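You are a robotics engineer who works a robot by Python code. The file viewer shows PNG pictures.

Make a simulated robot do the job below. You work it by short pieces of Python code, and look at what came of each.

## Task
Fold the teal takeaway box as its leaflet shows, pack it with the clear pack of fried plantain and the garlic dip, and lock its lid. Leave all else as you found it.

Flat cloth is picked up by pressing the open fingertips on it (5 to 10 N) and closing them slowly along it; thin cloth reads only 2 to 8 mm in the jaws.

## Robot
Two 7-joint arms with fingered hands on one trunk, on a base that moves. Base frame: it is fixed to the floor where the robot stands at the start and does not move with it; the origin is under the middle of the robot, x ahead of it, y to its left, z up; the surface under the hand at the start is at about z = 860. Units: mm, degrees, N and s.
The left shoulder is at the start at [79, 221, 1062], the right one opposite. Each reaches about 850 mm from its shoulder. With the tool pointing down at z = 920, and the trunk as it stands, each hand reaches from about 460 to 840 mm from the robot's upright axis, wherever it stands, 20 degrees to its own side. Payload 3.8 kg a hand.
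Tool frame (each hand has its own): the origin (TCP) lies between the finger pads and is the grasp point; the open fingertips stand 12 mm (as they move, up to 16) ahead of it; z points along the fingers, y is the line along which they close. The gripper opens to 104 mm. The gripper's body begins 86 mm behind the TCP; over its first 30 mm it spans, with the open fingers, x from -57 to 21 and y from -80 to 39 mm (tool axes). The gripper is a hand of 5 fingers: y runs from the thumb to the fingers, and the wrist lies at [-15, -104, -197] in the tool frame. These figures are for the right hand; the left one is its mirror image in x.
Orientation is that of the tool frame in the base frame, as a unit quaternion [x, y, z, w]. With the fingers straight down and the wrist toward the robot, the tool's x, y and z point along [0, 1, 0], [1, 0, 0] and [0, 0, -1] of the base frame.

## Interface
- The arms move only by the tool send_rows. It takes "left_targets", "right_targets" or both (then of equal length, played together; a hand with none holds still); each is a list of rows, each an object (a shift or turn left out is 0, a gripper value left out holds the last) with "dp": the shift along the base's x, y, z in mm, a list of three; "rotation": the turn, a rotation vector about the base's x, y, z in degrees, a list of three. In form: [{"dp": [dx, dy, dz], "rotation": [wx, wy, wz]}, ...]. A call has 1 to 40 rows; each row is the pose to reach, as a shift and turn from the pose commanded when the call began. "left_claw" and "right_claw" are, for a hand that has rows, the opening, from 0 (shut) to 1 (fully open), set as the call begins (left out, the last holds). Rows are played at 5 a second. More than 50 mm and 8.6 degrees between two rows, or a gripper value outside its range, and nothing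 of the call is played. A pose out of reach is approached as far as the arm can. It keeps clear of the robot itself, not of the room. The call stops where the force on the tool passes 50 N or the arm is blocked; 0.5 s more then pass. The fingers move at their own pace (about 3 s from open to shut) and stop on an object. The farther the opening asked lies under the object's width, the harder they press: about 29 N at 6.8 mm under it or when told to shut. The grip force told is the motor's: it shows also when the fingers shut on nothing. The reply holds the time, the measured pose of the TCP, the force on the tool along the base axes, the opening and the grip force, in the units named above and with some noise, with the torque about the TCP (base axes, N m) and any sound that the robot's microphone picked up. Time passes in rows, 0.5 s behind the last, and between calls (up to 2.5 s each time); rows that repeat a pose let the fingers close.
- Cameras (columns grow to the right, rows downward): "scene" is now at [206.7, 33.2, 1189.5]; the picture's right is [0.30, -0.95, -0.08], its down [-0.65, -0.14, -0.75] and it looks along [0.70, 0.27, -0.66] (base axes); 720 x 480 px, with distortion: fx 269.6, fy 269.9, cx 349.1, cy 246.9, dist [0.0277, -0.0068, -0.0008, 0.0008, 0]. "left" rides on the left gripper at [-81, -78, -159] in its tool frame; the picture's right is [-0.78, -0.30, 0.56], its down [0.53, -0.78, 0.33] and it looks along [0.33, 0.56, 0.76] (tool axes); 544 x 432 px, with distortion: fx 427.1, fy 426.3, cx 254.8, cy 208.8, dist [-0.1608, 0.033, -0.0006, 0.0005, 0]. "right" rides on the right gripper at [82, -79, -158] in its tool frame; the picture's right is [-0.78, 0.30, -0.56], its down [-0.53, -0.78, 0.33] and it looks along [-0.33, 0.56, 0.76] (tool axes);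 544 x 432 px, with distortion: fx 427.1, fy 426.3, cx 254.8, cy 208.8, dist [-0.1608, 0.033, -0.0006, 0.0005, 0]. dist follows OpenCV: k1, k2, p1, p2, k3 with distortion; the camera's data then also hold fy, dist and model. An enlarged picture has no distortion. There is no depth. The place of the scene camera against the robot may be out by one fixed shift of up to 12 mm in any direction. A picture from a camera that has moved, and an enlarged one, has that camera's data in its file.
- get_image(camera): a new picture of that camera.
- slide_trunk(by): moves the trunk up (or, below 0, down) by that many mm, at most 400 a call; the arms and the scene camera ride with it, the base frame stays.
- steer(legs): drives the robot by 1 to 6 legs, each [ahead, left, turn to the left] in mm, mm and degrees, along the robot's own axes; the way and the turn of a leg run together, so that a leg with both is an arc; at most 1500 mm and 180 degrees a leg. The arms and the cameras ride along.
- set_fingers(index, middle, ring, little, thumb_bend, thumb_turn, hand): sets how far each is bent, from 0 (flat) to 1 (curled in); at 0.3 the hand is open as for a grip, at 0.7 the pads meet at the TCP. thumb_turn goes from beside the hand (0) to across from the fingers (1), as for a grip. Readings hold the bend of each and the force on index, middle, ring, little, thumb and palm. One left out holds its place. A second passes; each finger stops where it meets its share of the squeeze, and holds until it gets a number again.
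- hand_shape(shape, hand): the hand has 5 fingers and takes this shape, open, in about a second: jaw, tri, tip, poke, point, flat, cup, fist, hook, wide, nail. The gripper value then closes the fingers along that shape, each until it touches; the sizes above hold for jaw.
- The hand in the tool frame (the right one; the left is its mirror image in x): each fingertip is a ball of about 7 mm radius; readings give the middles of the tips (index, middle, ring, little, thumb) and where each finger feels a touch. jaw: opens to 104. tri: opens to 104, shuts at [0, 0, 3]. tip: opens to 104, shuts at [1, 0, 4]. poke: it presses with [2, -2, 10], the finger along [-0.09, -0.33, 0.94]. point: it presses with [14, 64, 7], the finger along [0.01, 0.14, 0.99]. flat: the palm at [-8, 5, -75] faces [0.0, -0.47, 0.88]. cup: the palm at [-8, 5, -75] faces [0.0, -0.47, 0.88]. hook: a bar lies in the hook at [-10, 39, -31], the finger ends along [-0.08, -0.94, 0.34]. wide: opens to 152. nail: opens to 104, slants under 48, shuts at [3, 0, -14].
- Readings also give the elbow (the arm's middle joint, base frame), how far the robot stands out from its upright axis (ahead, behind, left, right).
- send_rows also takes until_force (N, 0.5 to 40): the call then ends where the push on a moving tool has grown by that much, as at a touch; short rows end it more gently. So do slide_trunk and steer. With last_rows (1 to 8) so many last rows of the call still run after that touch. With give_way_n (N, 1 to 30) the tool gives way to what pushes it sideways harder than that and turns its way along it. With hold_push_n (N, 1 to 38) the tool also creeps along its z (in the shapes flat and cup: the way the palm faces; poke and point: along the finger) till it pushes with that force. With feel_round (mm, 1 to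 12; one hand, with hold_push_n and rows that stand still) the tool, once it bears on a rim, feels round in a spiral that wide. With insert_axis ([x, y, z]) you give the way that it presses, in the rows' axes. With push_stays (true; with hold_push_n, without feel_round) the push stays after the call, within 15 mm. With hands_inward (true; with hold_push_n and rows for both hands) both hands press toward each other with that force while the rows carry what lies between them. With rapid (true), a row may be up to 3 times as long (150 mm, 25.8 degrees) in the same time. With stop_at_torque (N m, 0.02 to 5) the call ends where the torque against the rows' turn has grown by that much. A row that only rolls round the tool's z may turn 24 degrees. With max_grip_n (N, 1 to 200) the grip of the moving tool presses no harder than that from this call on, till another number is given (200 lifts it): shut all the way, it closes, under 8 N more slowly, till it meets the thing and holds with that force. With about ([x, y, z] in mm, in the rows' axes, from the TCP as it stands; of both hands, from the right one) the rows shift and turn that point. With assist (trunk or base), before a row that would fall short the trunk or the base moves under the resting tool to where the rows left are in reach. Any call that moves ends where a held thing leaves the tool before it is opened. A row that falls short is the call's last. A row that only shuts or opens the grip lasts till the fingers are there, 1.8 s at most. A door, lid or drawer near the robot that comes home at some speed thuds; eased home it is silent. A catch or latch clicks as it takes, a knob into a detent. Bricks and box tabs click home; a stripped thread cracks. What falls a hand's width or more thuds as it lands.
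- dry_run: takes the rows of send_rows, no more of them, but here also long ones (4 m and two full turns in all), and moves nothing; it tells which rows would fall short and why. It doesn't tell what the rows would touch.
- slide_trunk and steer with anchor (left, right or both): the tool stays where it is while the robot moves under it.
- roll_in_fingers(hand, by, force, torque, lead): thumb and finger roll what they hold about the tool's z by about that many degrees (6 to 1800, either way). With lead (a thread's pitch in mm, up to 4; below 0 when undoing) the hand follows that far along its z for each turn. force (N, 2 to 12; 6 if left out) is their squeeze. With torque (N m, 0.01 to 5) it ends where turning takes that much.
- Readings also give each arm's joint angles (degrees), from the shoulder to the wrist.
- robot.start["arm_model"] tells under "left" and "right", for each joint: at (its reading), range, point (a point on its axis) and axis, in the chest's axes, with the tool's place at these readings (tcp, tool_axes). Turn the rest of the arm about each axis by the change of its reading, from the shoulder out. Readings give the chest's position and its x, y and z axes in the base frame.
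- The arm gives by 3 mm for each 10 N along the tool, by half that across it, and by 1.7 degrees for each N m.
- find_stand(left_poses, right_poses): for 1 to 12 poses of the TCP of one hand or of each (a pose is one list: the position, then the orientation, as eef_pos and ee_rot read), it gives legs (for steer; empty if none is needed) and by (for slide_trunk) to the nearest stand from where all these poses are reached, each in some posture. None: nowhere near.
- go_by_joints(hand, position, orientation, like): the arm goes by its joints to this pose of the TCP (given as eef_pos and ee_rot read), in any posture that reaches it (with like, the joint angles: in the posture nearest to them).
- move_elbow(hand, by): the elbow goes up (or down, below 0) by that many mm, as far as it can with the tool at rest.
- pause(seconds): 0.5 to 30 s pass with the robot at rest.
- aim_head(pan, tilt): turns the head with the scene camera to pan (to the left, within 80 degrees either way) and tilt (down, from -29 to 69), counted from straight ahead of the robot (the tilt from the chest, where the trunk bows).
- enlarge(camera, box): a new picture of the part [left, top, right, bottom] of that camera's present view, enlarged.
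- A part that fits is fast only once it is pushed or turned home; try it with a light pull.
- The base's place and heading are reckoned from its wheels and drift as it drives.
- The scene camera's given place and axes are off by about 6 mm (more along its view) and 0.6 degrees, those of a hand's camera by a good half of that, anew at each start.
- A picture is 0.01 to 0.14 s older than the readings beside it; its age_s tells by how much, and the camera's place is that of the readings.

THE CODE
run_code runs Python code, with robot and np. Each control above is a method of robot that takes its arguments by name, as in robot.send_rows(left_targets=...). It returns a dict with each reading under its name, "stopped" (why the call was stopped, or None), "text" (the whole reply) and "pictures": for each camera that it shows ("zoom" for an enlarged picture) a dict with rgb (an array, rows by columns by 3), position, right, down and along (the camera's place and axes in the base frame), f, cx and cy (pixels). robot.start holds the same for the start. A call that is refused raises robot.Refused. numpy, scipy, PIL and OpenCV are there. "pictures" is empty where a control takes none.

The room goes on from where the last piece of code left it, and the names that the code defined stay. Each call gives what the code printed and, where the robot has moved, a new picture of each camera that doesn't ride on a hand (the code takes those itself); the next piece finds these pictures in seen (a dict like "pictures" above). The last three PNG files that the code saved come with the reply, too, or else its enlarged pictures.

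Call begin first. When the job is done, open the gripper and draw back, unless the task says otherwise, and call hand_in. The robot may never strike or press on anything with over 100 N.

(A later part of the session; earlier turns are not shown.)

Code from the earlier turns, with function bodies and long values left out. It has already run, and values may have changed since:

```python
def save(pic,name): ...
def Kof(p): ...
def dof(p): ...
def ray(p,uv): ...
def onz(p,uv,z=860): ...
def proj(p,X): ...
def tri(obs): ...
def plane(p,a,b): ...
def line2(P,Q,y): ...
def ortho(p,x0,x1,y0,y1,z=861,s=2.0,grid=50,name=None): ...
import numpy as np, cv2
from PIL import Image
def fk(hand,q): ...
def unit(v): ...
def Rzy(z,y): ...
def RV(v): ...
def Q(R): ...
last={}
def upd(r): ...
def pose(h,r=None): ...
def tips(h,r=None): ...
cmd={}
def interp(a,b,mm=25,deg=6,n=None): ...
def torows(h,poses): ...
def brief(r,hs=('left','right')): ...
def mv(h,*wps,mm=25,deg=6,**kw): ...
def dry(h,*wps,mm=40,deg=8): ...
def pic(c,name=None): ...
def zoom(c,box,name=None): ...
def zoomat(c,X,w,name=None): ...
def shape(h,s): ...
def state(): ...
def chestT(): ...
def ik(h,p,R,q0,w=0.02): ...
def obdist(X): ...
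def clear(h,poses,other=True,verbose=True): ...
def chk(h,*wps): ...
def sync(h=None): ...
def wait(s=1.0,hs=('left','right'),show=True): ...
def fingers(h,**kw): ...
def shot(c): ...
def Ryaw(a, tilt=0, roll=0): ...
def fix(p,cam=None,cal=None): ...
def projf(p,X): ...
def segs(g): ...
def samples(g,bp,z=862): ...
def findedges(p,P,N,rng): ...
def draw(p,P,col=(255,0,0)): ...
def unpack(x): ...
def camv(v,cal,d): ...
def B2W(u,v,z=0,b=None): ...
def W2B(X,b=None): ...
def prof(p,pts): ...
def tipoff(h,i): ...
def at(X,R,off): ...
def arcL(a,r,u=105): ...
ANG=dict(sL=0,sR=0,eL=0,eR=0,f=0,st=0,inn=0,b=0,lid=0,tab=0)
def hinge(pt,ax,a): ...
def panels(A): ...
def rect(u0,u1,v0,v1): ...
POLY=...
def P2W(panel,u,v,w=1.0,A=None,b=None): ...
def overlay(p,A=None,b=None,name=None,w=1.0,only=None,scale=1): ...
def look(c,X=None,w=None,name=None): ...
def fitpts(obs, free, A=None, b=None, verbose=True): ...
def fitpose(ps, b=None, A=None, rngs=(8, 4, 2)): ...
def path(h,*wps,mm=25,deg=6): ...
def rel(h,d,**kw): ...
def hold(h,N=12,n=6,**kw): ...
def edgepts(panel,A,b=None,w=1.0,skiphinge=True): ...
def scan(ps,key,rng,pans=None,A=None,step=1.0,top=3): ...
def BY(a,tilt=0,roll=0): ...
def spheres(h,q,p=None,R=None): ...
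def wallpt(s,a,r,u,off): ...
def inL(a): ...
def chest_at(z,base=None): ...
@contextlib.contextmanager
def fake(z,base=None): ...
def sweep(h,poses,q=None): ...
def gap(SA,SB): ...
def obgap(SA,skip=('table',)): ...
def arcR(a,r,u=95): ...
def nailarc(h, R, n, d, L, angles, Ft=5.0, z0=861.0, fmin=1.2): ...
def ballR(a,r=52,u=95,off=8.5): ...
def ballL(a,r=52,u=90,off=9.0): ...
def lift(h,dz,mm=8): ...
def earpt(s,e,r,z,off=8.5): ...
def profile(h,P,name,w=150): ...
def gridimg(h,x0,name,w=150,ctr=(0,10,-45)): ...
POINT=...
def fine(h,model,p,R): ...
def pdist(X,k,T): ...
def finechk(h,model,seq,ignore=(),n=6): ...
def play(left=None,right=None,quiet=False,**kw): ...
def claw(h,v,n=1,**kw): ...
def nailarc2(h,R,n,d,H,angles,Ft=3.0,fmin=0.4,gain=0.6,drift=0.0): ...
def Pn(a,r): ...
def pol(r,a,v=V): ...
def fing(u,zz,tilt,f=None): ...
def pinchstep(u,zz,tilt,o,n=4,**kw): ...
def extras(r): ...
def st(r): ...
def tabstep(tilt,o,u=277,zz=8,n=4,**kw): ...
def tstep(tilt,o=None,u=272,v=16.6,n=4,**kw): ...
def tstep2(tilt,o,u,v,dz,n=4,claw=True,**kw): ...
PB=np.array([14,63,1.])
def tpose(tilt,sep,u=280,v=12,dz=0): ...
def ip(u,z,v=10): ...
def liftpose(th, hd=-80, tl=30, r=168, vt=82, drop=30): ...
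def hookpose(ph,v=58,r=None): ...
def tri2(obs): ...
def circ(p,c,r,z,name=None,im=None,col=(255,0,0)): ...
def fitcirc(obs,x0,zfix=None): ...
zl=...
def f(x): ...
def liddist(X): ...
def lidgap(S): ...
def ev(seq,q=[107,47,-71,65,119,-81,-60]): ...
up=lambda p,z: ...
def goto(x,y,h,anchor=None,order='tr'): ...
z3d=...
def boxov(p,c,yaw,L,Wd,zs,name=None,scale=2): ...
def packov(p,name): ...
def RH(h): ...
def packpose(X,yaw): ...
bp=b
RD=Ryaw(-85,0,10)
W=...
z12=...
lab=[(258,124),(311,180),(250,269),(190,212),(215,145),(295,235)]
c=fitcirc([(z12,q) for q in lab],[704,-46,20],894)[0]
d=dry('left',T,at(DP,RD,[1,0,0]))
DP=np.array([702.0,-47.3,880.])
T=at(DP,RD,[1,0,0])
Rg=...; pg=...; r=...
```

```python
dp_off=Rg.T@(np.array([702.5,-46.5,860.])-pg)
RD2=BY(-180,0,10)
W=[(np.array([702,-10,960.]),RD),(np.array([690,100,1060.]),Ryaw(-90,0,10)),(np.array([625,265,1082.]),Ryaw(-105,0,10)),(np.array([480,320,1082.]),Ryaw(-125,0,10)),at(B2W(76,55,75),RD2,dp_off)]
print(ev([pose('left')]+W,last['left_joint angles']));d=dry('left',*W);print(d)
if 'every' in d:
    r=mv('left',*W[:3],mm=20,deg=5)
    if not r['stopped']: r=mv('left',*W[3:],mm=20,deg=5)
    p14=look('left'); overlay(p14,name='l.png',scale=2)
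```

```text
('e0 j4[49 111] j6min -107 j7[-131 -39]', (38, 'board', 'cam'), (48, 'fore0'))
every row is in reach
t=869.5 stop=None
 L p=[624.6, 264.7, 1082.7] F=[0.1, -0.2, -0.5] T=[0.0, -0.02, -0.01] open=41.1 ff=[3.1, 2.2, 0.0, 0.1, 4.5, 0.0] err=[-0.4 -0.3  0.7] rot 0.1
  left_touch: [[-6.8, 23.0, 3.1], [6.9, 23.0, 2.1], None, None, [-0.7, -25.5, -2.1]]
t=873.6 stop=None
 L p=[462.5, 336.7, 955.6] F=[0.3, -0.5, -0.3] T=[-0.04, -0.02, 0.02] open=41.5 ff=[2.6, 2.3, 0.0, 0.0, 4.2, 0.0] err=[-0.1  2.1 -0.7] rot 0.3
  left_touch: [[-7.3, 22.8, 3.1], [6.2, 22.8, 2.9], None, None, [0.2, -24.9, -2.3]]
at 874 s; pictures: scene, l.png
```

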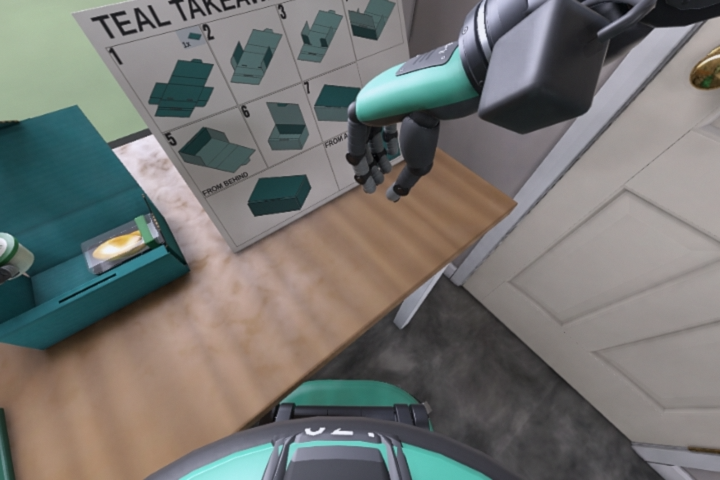

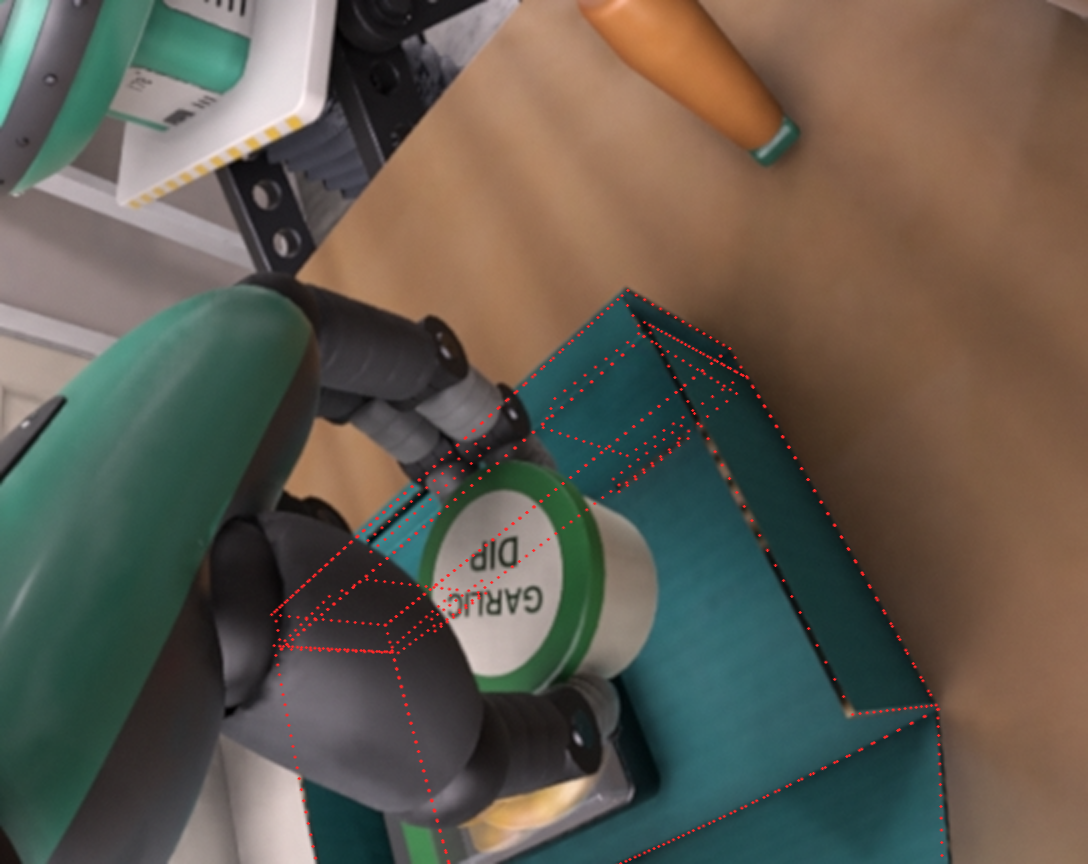

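```python
r=mv('left',at(B2W(83,54,68),RD2,dp_off),at(B2W(83,54,4),RD2,dp_off),mm=6,until_force=2.5)
r=wait(0.8)
for k in range(5):
    if last['left_mean force'][2]>-0.1: break
    rel('left',[0,0,-1],quiet=True); r=robot.pause(seconds=0.8);upd(r);print(last['left_mean force'],W2B(pose('left')[0]+pose('left')[1]@dp_off))
if last['left_mean force'][2]>-0.1:
    r=claw('left',0.57,6); print(extras(r))
    r=rel('left',[0,0,45],mm=6,until_force=3)
    r=rel('left',[-5,0,65],mm=15,quiet=True)
p15=look('left'); overlay(p15,name='l.png',scale=2)
```

```text
t=877.0 stop=None
 L p=[469.7, 333.5, 885.5] F=[0.7, 0.7, -0.2] T=[0.02, 0.02, -0.03] open=40.4 ff=[2.3, 2.9, 0.0, 0.1, 4.7, 0.1] err=[ 0.1 -0.2  0.2] rot 0.1
  left_touch: [[-7.9, 21.9, 3.3], [7.5, 22.9, 3.4], None, None, [-0.3, -24.7, -1.8]]
t=877.8 stop=None
 L p=[469.7, 333.5, 885.7] F=[1.4, 0.1, -0.4] T=[-0.04, 0.01, -0.03] open=40.4 ff=[2.2, 2.9, 0.1, 0.0, 4.6, 0.1] err=[ 0.1 -0.2  0.4] rot 0.1
 R p=[236.8, -51.9, 1023.9] F=[-0.4, -0.6, 0.8] T=[-0.02, 0.04, -0.03] open=11.4 ff=[0.1, 0.1, 0.0, 0.0, 0.0, 0.0] err=[ -88.2 -161.9   33.9] rot 16.9
  left_mean force: [-0.14, 0.07, -0.62]
  left_touch: [[-8.8, 21.7, 3.2], [7.2, 23.1, 3.8], None, None, [-0.9, -24.8, -2.0]]
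  right_mean force: [-0.1, -0.01, -0.04]
[0.15, 0.04, -0.31] [83.35 54.35  4.8 ]
[0.25, -0.25, -0.68] [82.74 52.46  2.6 ]
[0.14, -0.32, -0.39] [81.65 54.46  2.6 ]
[-0.05, -0.11, 0.93] [82.55 54.26  1.  ]
t=885.2 stop=None
 L p=[469.4, 333.9, 881.9] F=[-0.3, 0.2, 0.3] T=[0.04, 0.0, 0.01] open=60.3 ff=[0.0, 0.1, 0.1, 0.0, 0.0, 0.0] err=[0.1 0.2 0.6] rot 0.1
  left_mean force: [0.13, -0.07, 0.12]
  right_mean force: [-0.07, 0.25, 0.28]
[]
t=887.4 stop=None
 L p=[468.3, 334.3, 926.2] F=[0.2, -0.5, -0.1] T=[-0.02, -0.02, -0.01] open=60.3 ff=[0.0, 0.0, 0.0, 0.0, 0.1, 0.1] err=[-0.4  0.4 -0.4] rot 0.1
at 889 s; pictures: scene, l.png
```

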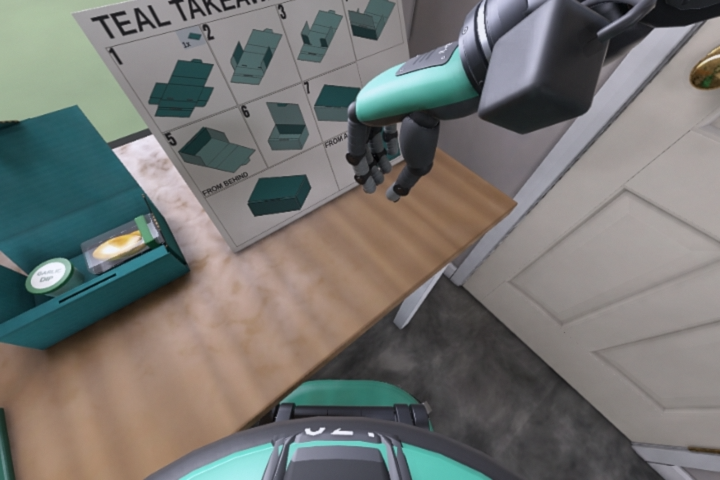

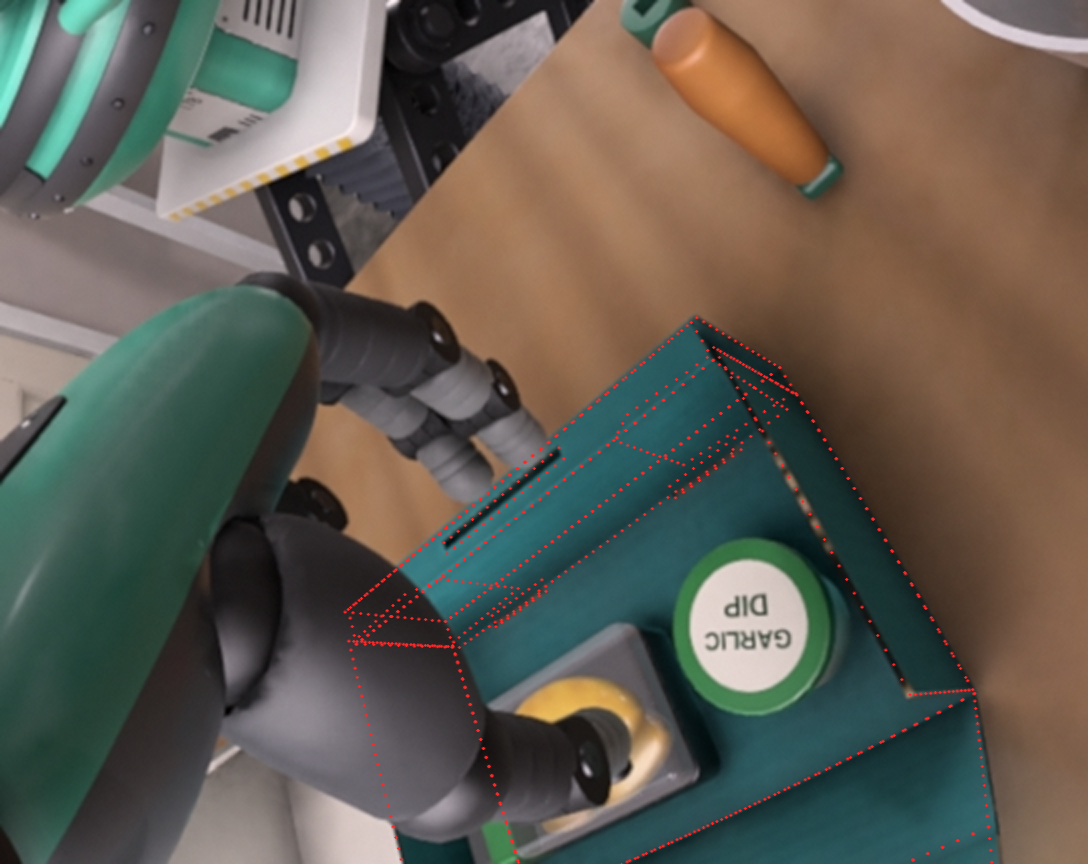

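```python
W=[(np.array([480,360,1060.]),Ryaw(-130,0,5)),(np.array([520,480,1070.]),Ryaw(-90,10,0))]
d=dry('left',*W);print(d)
if 'every' in d:
    mv('left',*W,quiet=True)
    r=goto(-70,280,-20,anchor='left')
    r=robot.slide_trunk(by=70,anchor='both');upd(r)
    shape('left','point');shape('right','point');state()
    print(pose('left')[0],pose('right')[0])
    ps=look('scene'); overlay(ps,name='s.png',scale=2)
```

```text
every row is in reach
None [-70.6, 277.7, -20.6] []
chest [-78.5, 281.9, 1217.8] pitch 4.2 base [-70.6, 277.7, -20.6] travel [-293.0, 164.0]
left point q [73.2, 75.1, -58.6, 77.6, 126.0, -81.9, -68.6] elbow [227.0, 698.8, 1192.2]
right point q [65.6, 52.8, -60.6, 137.0, 67.8, -72.3, 23.8] elbow [-28.2, -203.7, 1133.0]
[ 523.5  472.2 1069.2] [ 242.1  118.9 1024.6]
at 903 s; pictures: scene, s.png
```

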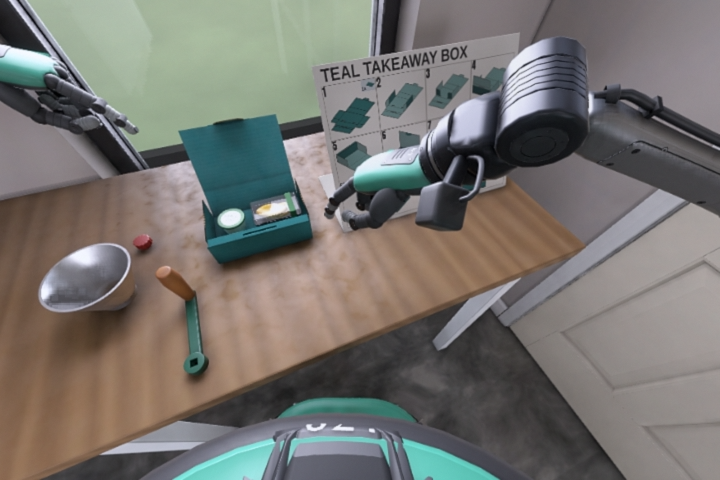

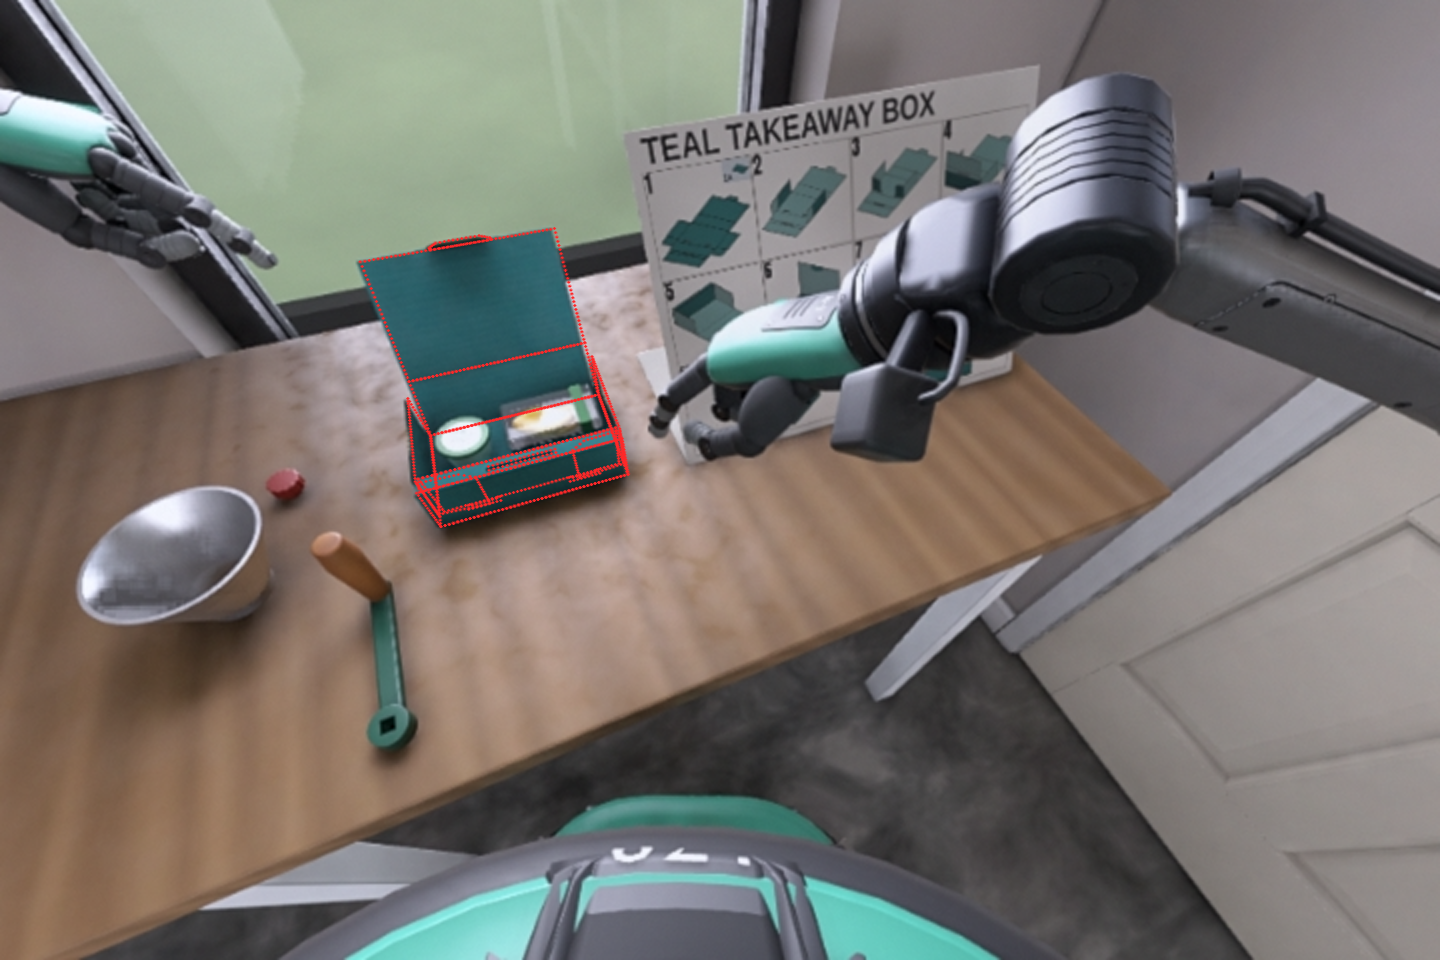

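```python
bp=bp+[0,2,0]
PBL=np.array([-14,63,1.])
def lidball(b,lid,r=96,d=8.5):
    a=np.radians(b+lid);t=np.radians(b)
    return np.array([127.5+60.8*np.cos(t)+r*np.cos(a)+d*np.sin(a),1+60.8*np.sin(t)+r*np.sin(a)-d*np.cos(a)])
def lp(uz,hd=-105,v=25): return at(B2W(uz[0],v,uz[1]),BY(hd,20),PBL)
def lidpose(b,lid,**kw): return lp(lidball(b,lid,**kw),np.interp(lid,[25,60],[-105,-92]))
PH1=[lp((245,190)),lp((245,129)),lp((197,146)),lp((167,154)),lidpose(80,16),lidpose(90,21)]
PH2=[lidpose(90,l) for l in(35,50,65,80,90)]
print(lidball(80,16),lidball(90,21),lidball(90,90))
chk('left',*PH1,*PH2)
finechk('left',POINT,[(*lidpose(90,l),{'b':90,'lid':l}) for l in(21,35,50,65,80,90)],ignore=[(n,'lid') for n in('i0','i1')])
finechk('left',POINT,[(*PH1[1],{'b':57}),(*PH1[4],{'b':80,'lid':16})],ignore=[(n,'lid') for n in('i0','i1')])
Rr=BY(25,3);RW=[at(B2W(-40,-60,100),Rr,PB),at(B2W(-25,-50,28),Rr,PB),at(B2W(-9,-50,28),Rr,PB)]
chk('right',*RW)
SA,_,_=sweep('left',path('left',*PH1,*PH2));SB,_,_=sweep('right',path('right',*RW));print(gap(SA,SB[-1:]))
```

```text
[136.48 157.24] [101.03 154.47] [31.5 70.3]
left ik err 41.0 q [ 46.  78. -61.  99. 138. -49. -83.] crank:61(cam@16) bowl:52(wr@16)
  dry: left hand would fall short: row 4, 5, 6, 7, 8, 9 (row 4: the arm is stretched; short by 29.0 mm and 3.0 degrees; another posture of the arm reaches the last pose; with assist the robot looks for a place from which the rows are in reach)
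  fine: lid:7(tI@3) tab:10(iD@0) inn:12(i0@5) st:12(i0@5) sL:14(tI@5) eL:21(tI@5)
  fine: lid:4(iD@1) tab:6(iD@1) b:89(i0@1) sL:102(tI@1) table:122(i0@0) inn:148(i0@1)
right ik err 0.0 q [ 56.  32. -76. 116.  35. -63.  37.] board:49(knuck2@5) table:59(thumb@4)
  dry: every row is in reach
(146, 'knuck', 'knuck')
at 903 s; pictures: scene
```

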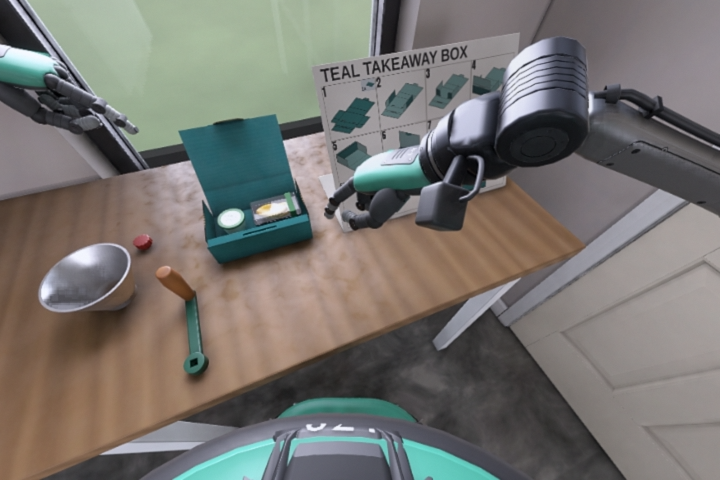

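```python
r=goto(-18,280,-20.6,anchor='both'); state()
b=clear('left',path('left',*PH1,*PH2)); print(dry('left',*PH1,*PH2))
b=clear('right',path('right',*RW)); d=dry('right',*RW);print(d)
if 'every' in d:
    mv('right',*RW[:2],quiet=True)
    pr=look('right'); overlay(pr,name='r.png',scale=2)
```

```text
None [-40.6, 284.2, -20.6] ['cut short: leg 1']
chest [-47.4, 284.4, 1219.6] pitch 4.3 base [-40.6, 284.2, -20.6] travel [-290.0, 166.0]
left point q [70.2, 81.7, -58.2, 87.3, 129.0, -78.0, -66.9] elbow [230.0, 721.7, 1204.8]
right point q [63.9, 57.8, -59.2, 143.4, 68.2, -71.7, 25.9] elbow [-19.8, -213.2, 1142.5]
left ik err 22.5 q [ 42.  82. -60. 106. 139. -44. -84.] crank:61(cam@28) bowl:52(wr@28)
left hand would fall short: row 5, 6, 7, 8 (row 5: the arm is stretched; short by 30.0 mm and 3.0 degrees; another posture of the arm reaches the last pose; with assist the robot looks for a place from which the rows are in reach)
right ik err 0.0 q [ 54.  35. -77. 122.  32. -64.  39.] board:49(knuck2@8) table:60(thumb@7)
every row is in reach
at 907 s; pictures: scene, r.png
```

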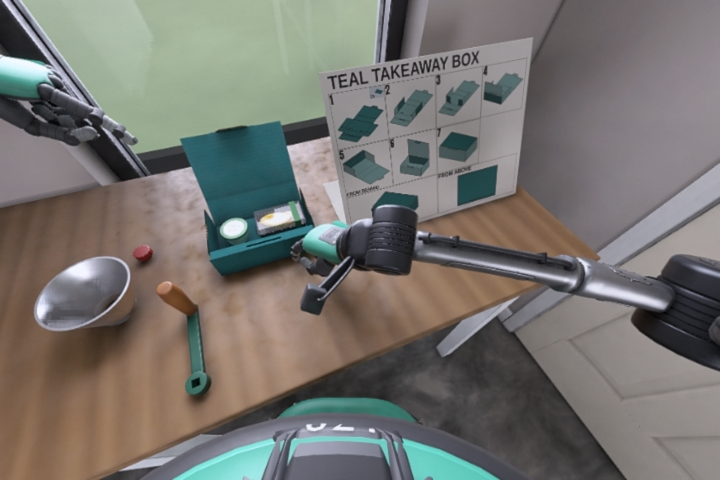

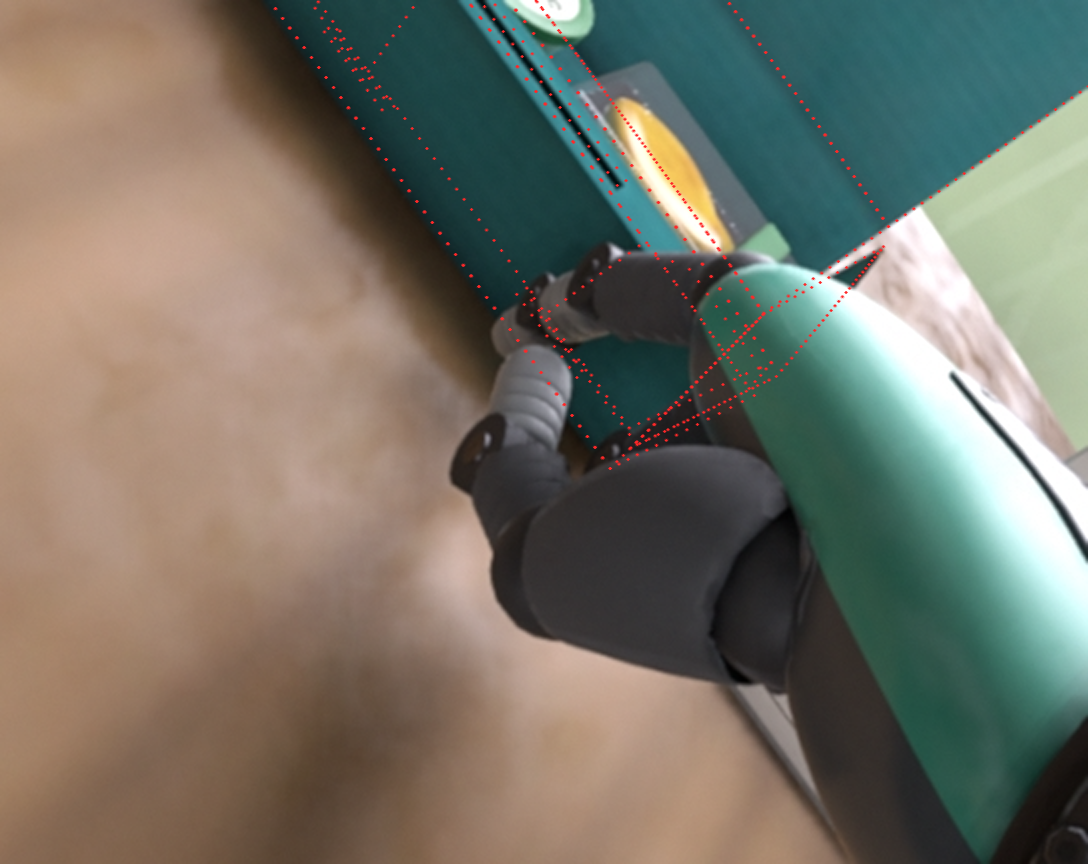

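```python
r=goto(-15,284,-20.6,anchor='both'); r=robot.slide_trunk(by=-45,anchor='both');upd(r); state()
b=clear('left',path('left',*PH1,*PH2)); print(dry('left',*PH1,*PH2))
Rr=BY(30,3)
mv('right',at(B2W(-22,-40,30),Rr,PB),quiet=True)
pr=look('right'); overlay(pr,name='r.png',scale=2)
```

```text
None [-13.7, 280.1, -20.6] []
chest [-10.9, 279.9, 1174.6] pitch 6.7 base [-13.7, 280.1, -20.6] travel [-245.0, 212.0]
left point q [71.4, 88.4, -51.7, 95.7, 131.8, -79.9, -61.3] elbow [239.1, 733.6, 1173.9]
right point q [55.9, 38.7, -73.7, 136.1, 33.0, -74.4, 43.5] elbow [70.2, -157.5, 1013.7]
left ik err 0.0 q [ 49.  92. -62. 118. 143. -42. -81.] crank:61(cam@28) bowl:52(wr@28)
every row is in reach
at 910 s; pictures: scene, r.png
```

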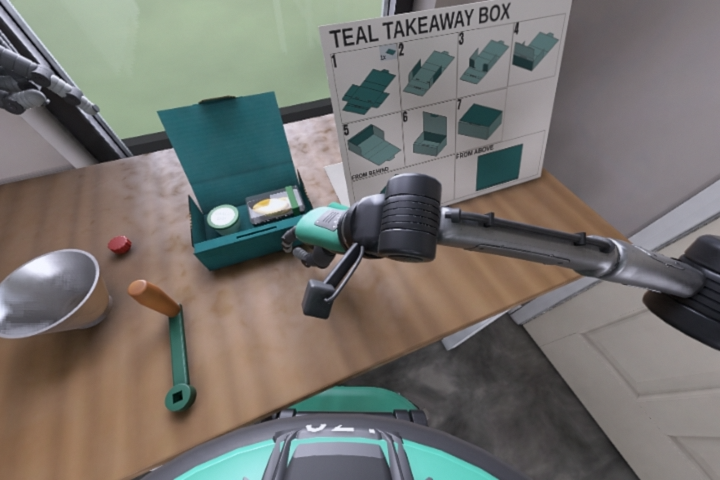

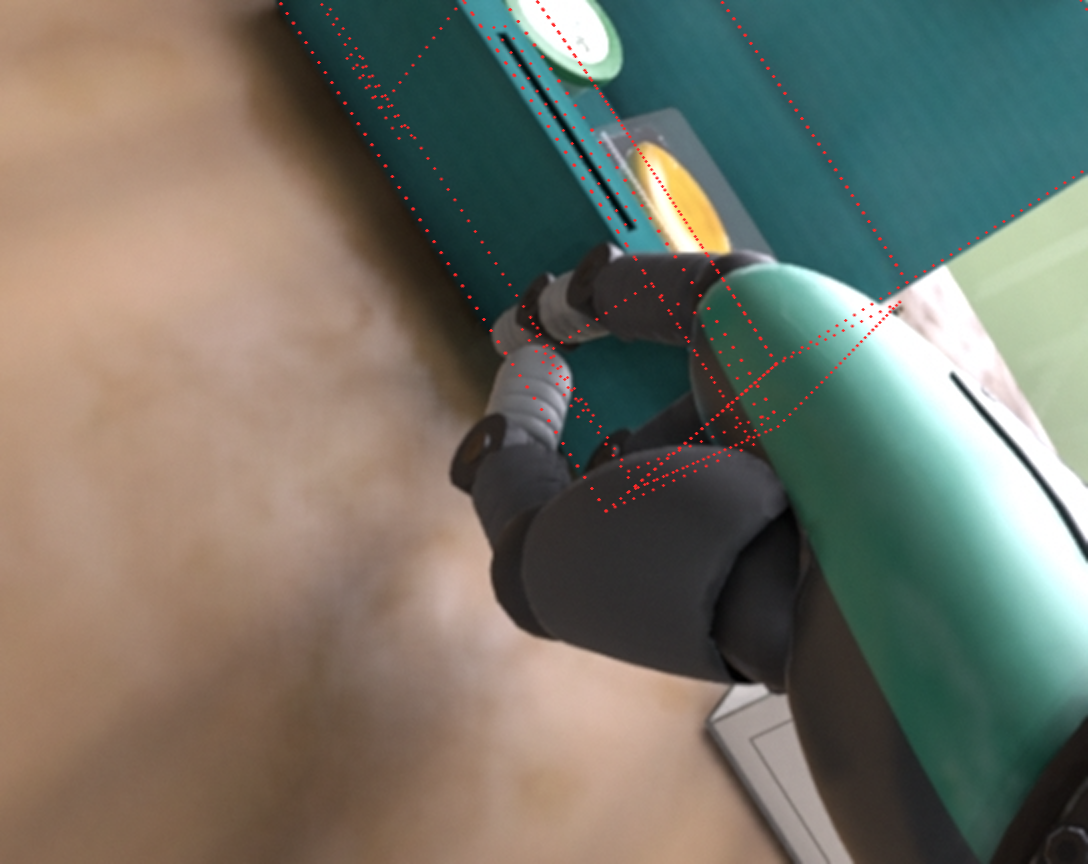

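```python
r=mv('right',at(B2W(-9.6,-40,28),Rr,PB),mm=4,until_force=1.5)
r=mv('left',PH1[0],quiet=True); r=mv('left',PH1[1],mm=10,until_force=2)
pl=look('left'); overlay(pl,name='l.png',scale=2)
```

```text
t=911.5 stop=None
 R p=[328.8, 196.0, 885.7] F=[0.0, 0.8, -0.3] T=[0.01, -0.02, 0.01] open=95.7 ff=[0.0, 0.0, 0.0, 0.0, 0.0, 0.0] err=[-1.2 -1.4 -0. ] rot 0.1
t=917.8 stop=None
 L p=[661.2, 360.8, 967.6] F=[0.4, -0.4, 1.0] T=[0.01, 0.0, 0.02] open=0.0 ff=[0.0, 0.0, 0.0, 0.1, 0.0, 0.1] err=[ 0.3  0.5 -0.8] rot 0.3
at 918 s; pictures: scene, l.png
```

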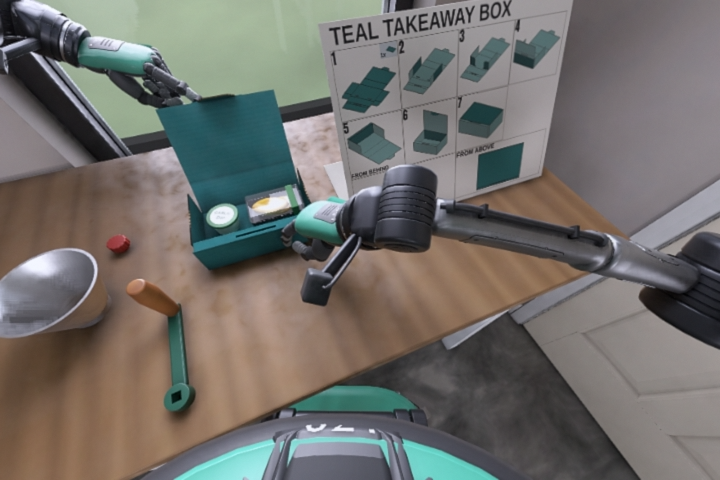

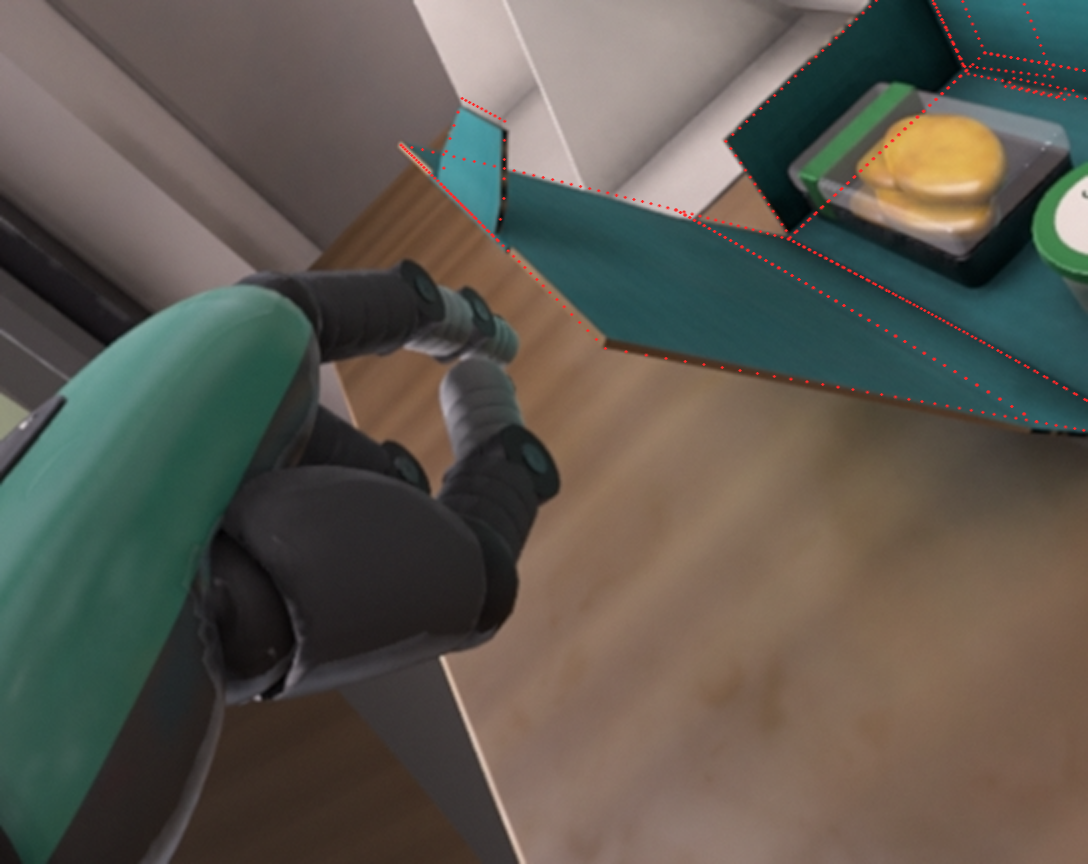

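```python
print([tipoff('left',i).round(0).tolist() for i in range(5)],last['left_bend'])
r=mv('left',*PH1[2:],mm=8,until_force=4); print(extras(r), last['right_finger forces'])
pl=look('left'); overlay(pl,{**ANG,'b':90,'lid':21},name='l0.png',scale=2)
if not r['stopped']:
    r=play(left=[lidpose(90,l) for l in np.arange(24,61,3)],until_force=4); print(extras(r), last['right_finger forces'])
    A={**ANG,'b':90,'lid':60}
    pl=look('left'); overlay(pl,A,name='l.png',scale=2); pr=look('right'); overlay(pr,A,name='r.png',scale=2)
```

```text
[[-13.0, 63.0, -0.0], [10.0, -7.0, -58.0], [25.0, -10.0, -61.0], [37.0, -9.0, -67.0], [-18.0, 31.0, -27.0]] [0.28, 1.0, 1.0, 1.0, 0.98, 0.87]
t=924.2 stop=None
 L p=[517.8, 359.1, 993.7] F=[0.9, -0.3, -0.8] T=[0.01, -0.03, 0.05] open=0.0 ff=[0.8, 0.1, 0.1, 0.1, 0.0, 0.0] err=[ 0.9 -1.  -0.2] rot 0.3
  left_touch: [[-18.0, 68.1, 6.3], None, None, None, None]
[] [0.0, 0.1, 0.1, 0.0, 0.0, 0.1]
t=927.7 stop=None
 L p=[452.1, 363.3, 957.1] F=[0.4, 0.0, 0.6] T=[-0.08, 0.05, 0.02] open=0.0 ff=[0.8, 0.1, 0.0, 0.0, 0.1, 0.0] err=[ 0.5 -1.9  0.5] rot 0.4
  left_touch: [[-17.6, 60.8, 4.9], None, None, None, None]
  right_touch: [[9.4, 70.0, -2.9], None, None, None, None]
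[] [0.9, 0.0, 0.1, 0.1, 0.0, 0.0]
at 928 s; pictures: scene, l0.png, l.png, r.png
```

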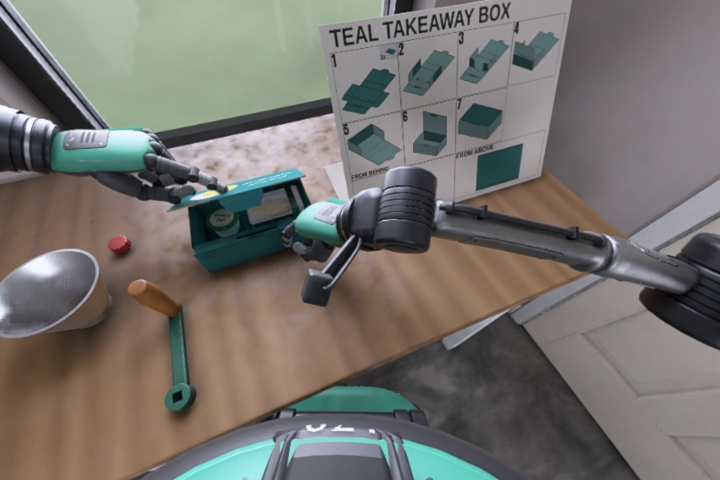

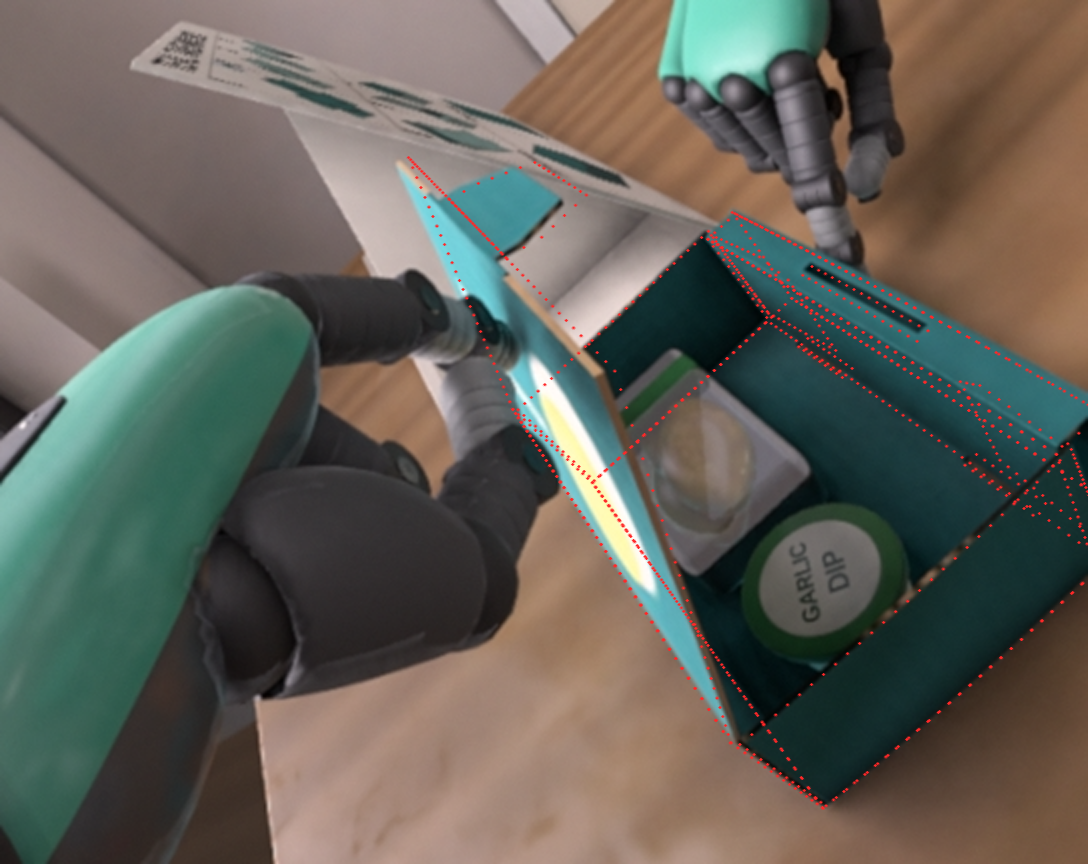

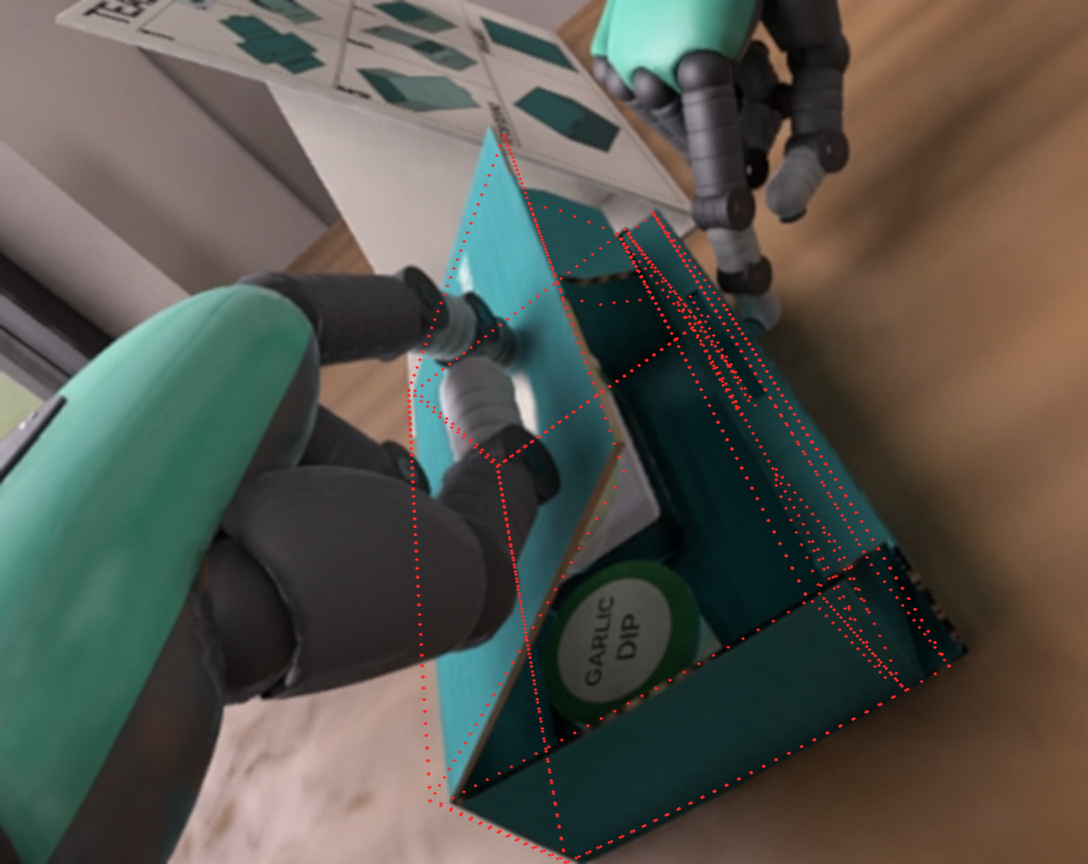

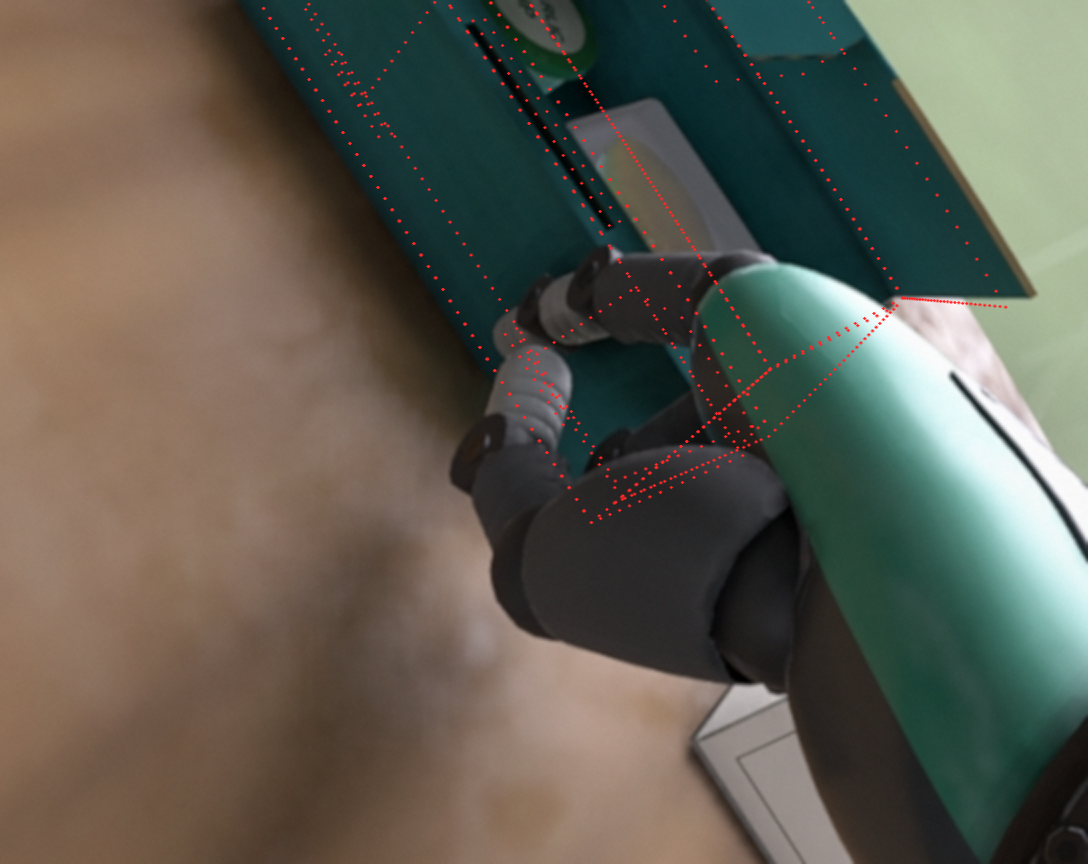

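```python
POLY['tab']=[[(307,30.4),(314.4,30.4),(331,20.3),(331,-20.3),(314.4,-30.4),(307,-30.4)]]
h=lambda x,y:(x/2-.25,y/2-.25)
obs=[(pl,h(967,652),'f',(0,96,0)),(pl,h(455,801),'sL',(126.3,153.9,1)),(pl,h(760,395),'st',(-64.1,31.4,0)),(pl,h(693,292),'st',(-64.1,-31.4,0)),(pl,h(657,210),'st',(-57.2,-95,0)),
(pl,h(620,443),'lid',(307,95.7,1)),(pl,h(491,128),'lid',(307,-95.7,0)),(pl,h(635,274),'tab',(331,20.3,1)),(pl,h(603,210),'tab',(331,-20.3,0)),(pl,h(585,281),'tab',(314.4,30.4,1))]
A,b=fitpts(obs,['b','lid','tab','pose'],A={**ANG,'b':90,'lid':57})
A2,b2=fitpts(obs,['lid','tab','pose'],A={**ANG,'b':90,'lid':57})
bp=b2;ANG.update(b=90,lid=A2['lid'])
print(W2B(tips('left'))[0],lidball(90,A2['lid']),W2B(tips('right'))[0])
overlay(pl,A2,name='l.png',scale=2)
for l in(70,74,78,80,82,85,90): print(l,W2B(P2W('tab',331,0,1,A={**A2,'lid':l})),W2B(P2W('st',-64.1,0,0)))
```

```text
{'b': 90.8, 'lid': 56.1, 'tab': 84.5} [383.25 280.35   1.12] res [ 1.1 -0.6  0.8 -0.2 -0.7  1.2 -1.4 -0.1 -1.1 -1.6 -0.2  0.5 -0.1 -2.1  1.  -0.1 -0.1  0.  -0.4  1. ]
{'lid': 57.1, 'tab': 83.0} [383.06 280.14   1.16] res [ 1.3 -1.1  1.2 -0.6 -0.5  0.8 -1.3 -0.4 -1.  -1.8 -0.4  1.3 -0.3 -1.4  1.1 -0.2 -0.1 -0.1 -0.5  1.5]
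[ 53.26  23.41 118.49] [ 51.5  121.06] [ -7.46 -39.72  27.77]
70 [ 5.07 -0.   81.01] [ 6.9  0.  59.2]
74 [ 4.03 -0.   72.42] [ 6.9  0.  59.2]
78 [ 3.59 -0.   63.78] [ 6.9  0.  59.2]
80 [ 3.6  -0.   59.46] [ 6.9  0.  59.2]
82 [ 3.75 -0.   55.14] [ 6.9  0.  59.2]
85 [ 4.27  0.   48.67] [ 6.9  0.  59.2]
90 [ 5.88 -0.   37.98] [ 6.9  0.  59.2]
at 928 s; pictures: l.png
```

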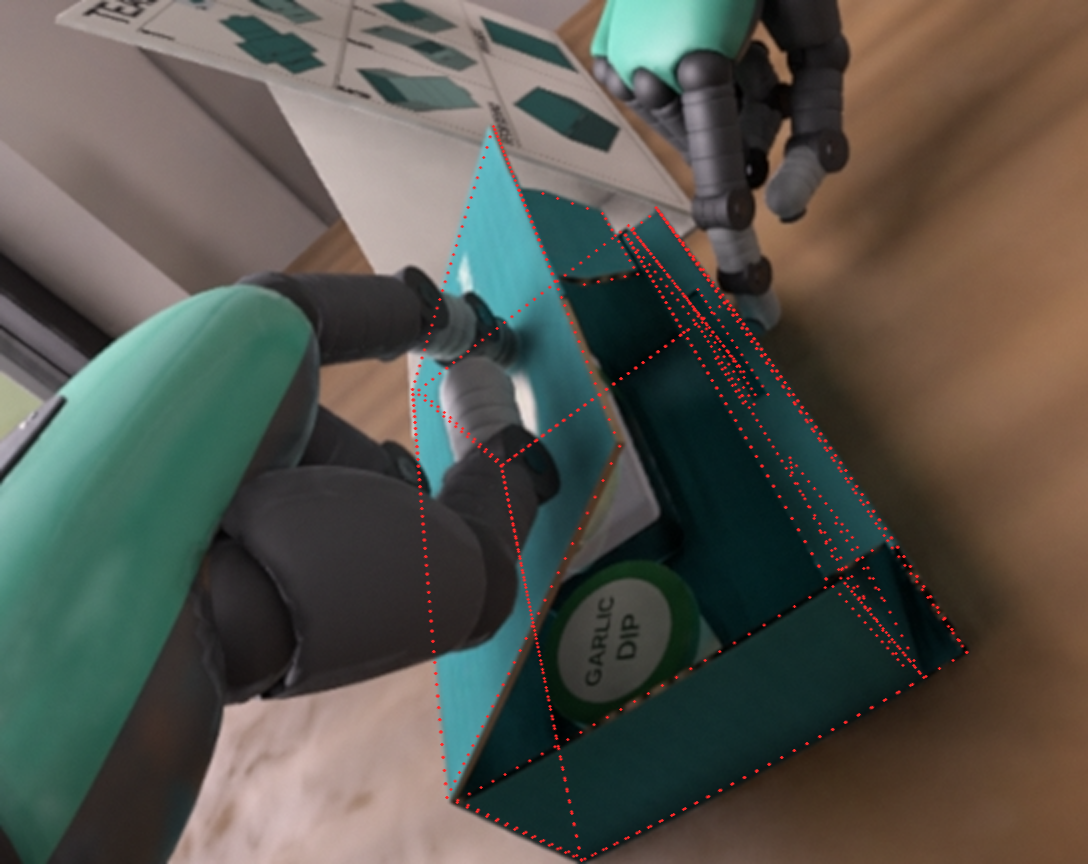

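```python
Rl=pose('left')[1]; sync('left'); Rl=cmd['left'][1]; IB=tipoff('left',0)
def lq(b,lid,r,d=7.3,v=23.4):
    uz=lidball(b,lid,r=r,d=d);return at(B2W(uz[0],v,uz[1]),Rl,IB)
ls=np.arange(59,76.1,2.125)
r=play(left=[lq(90,l,93-(l-57)*0.14) for l in ls],until_force=4); print(extras(r), last['right_finger forces'],W2B(tips('left'))[0])
A={**ANG,'lid':76,'tab':83.5}
def views(A=None,only=('st','tab')):
    global zl,zr
    zl=look('left',B2W(7,5,62),130); zr=look('right',B2W(7,0,64),200)
    a=overlay(zl,A,only=only,scale=2) if A else cv2.resize(np.asarray(zl['rgb']).astype(np.uint8),None,fx=2,fy=2,interpolation=cv2.INTER_CUBIC)
    Image.fromarray(a).save('l.png'); save(zr,'r.png')
views(A)
```

```text
t=930.0 stop=None
 L p=[439.1, 362.3, 929.6] F=[1.3, 0.9, 0.3] T=[-0.05, 0.0, 0.0] open=0.0 ff=[0.8, 0.0, 0.1, 0.0, 0.0, 0.0] err=[-1.1 -0.9 -0.1] rot 0.4
  left_touch: [[-14.9, 60.2, 6.0], None, None, None, None]
  right_touch: [[11.2, 69.3, -1.3], None, None, None, None]
[] [0.7, 0.1, 0.0, 0.0, 0.1, 0.0] [39.38 23.31 91.41]
at 930 s; pictures: scene, l.png, r.png
```

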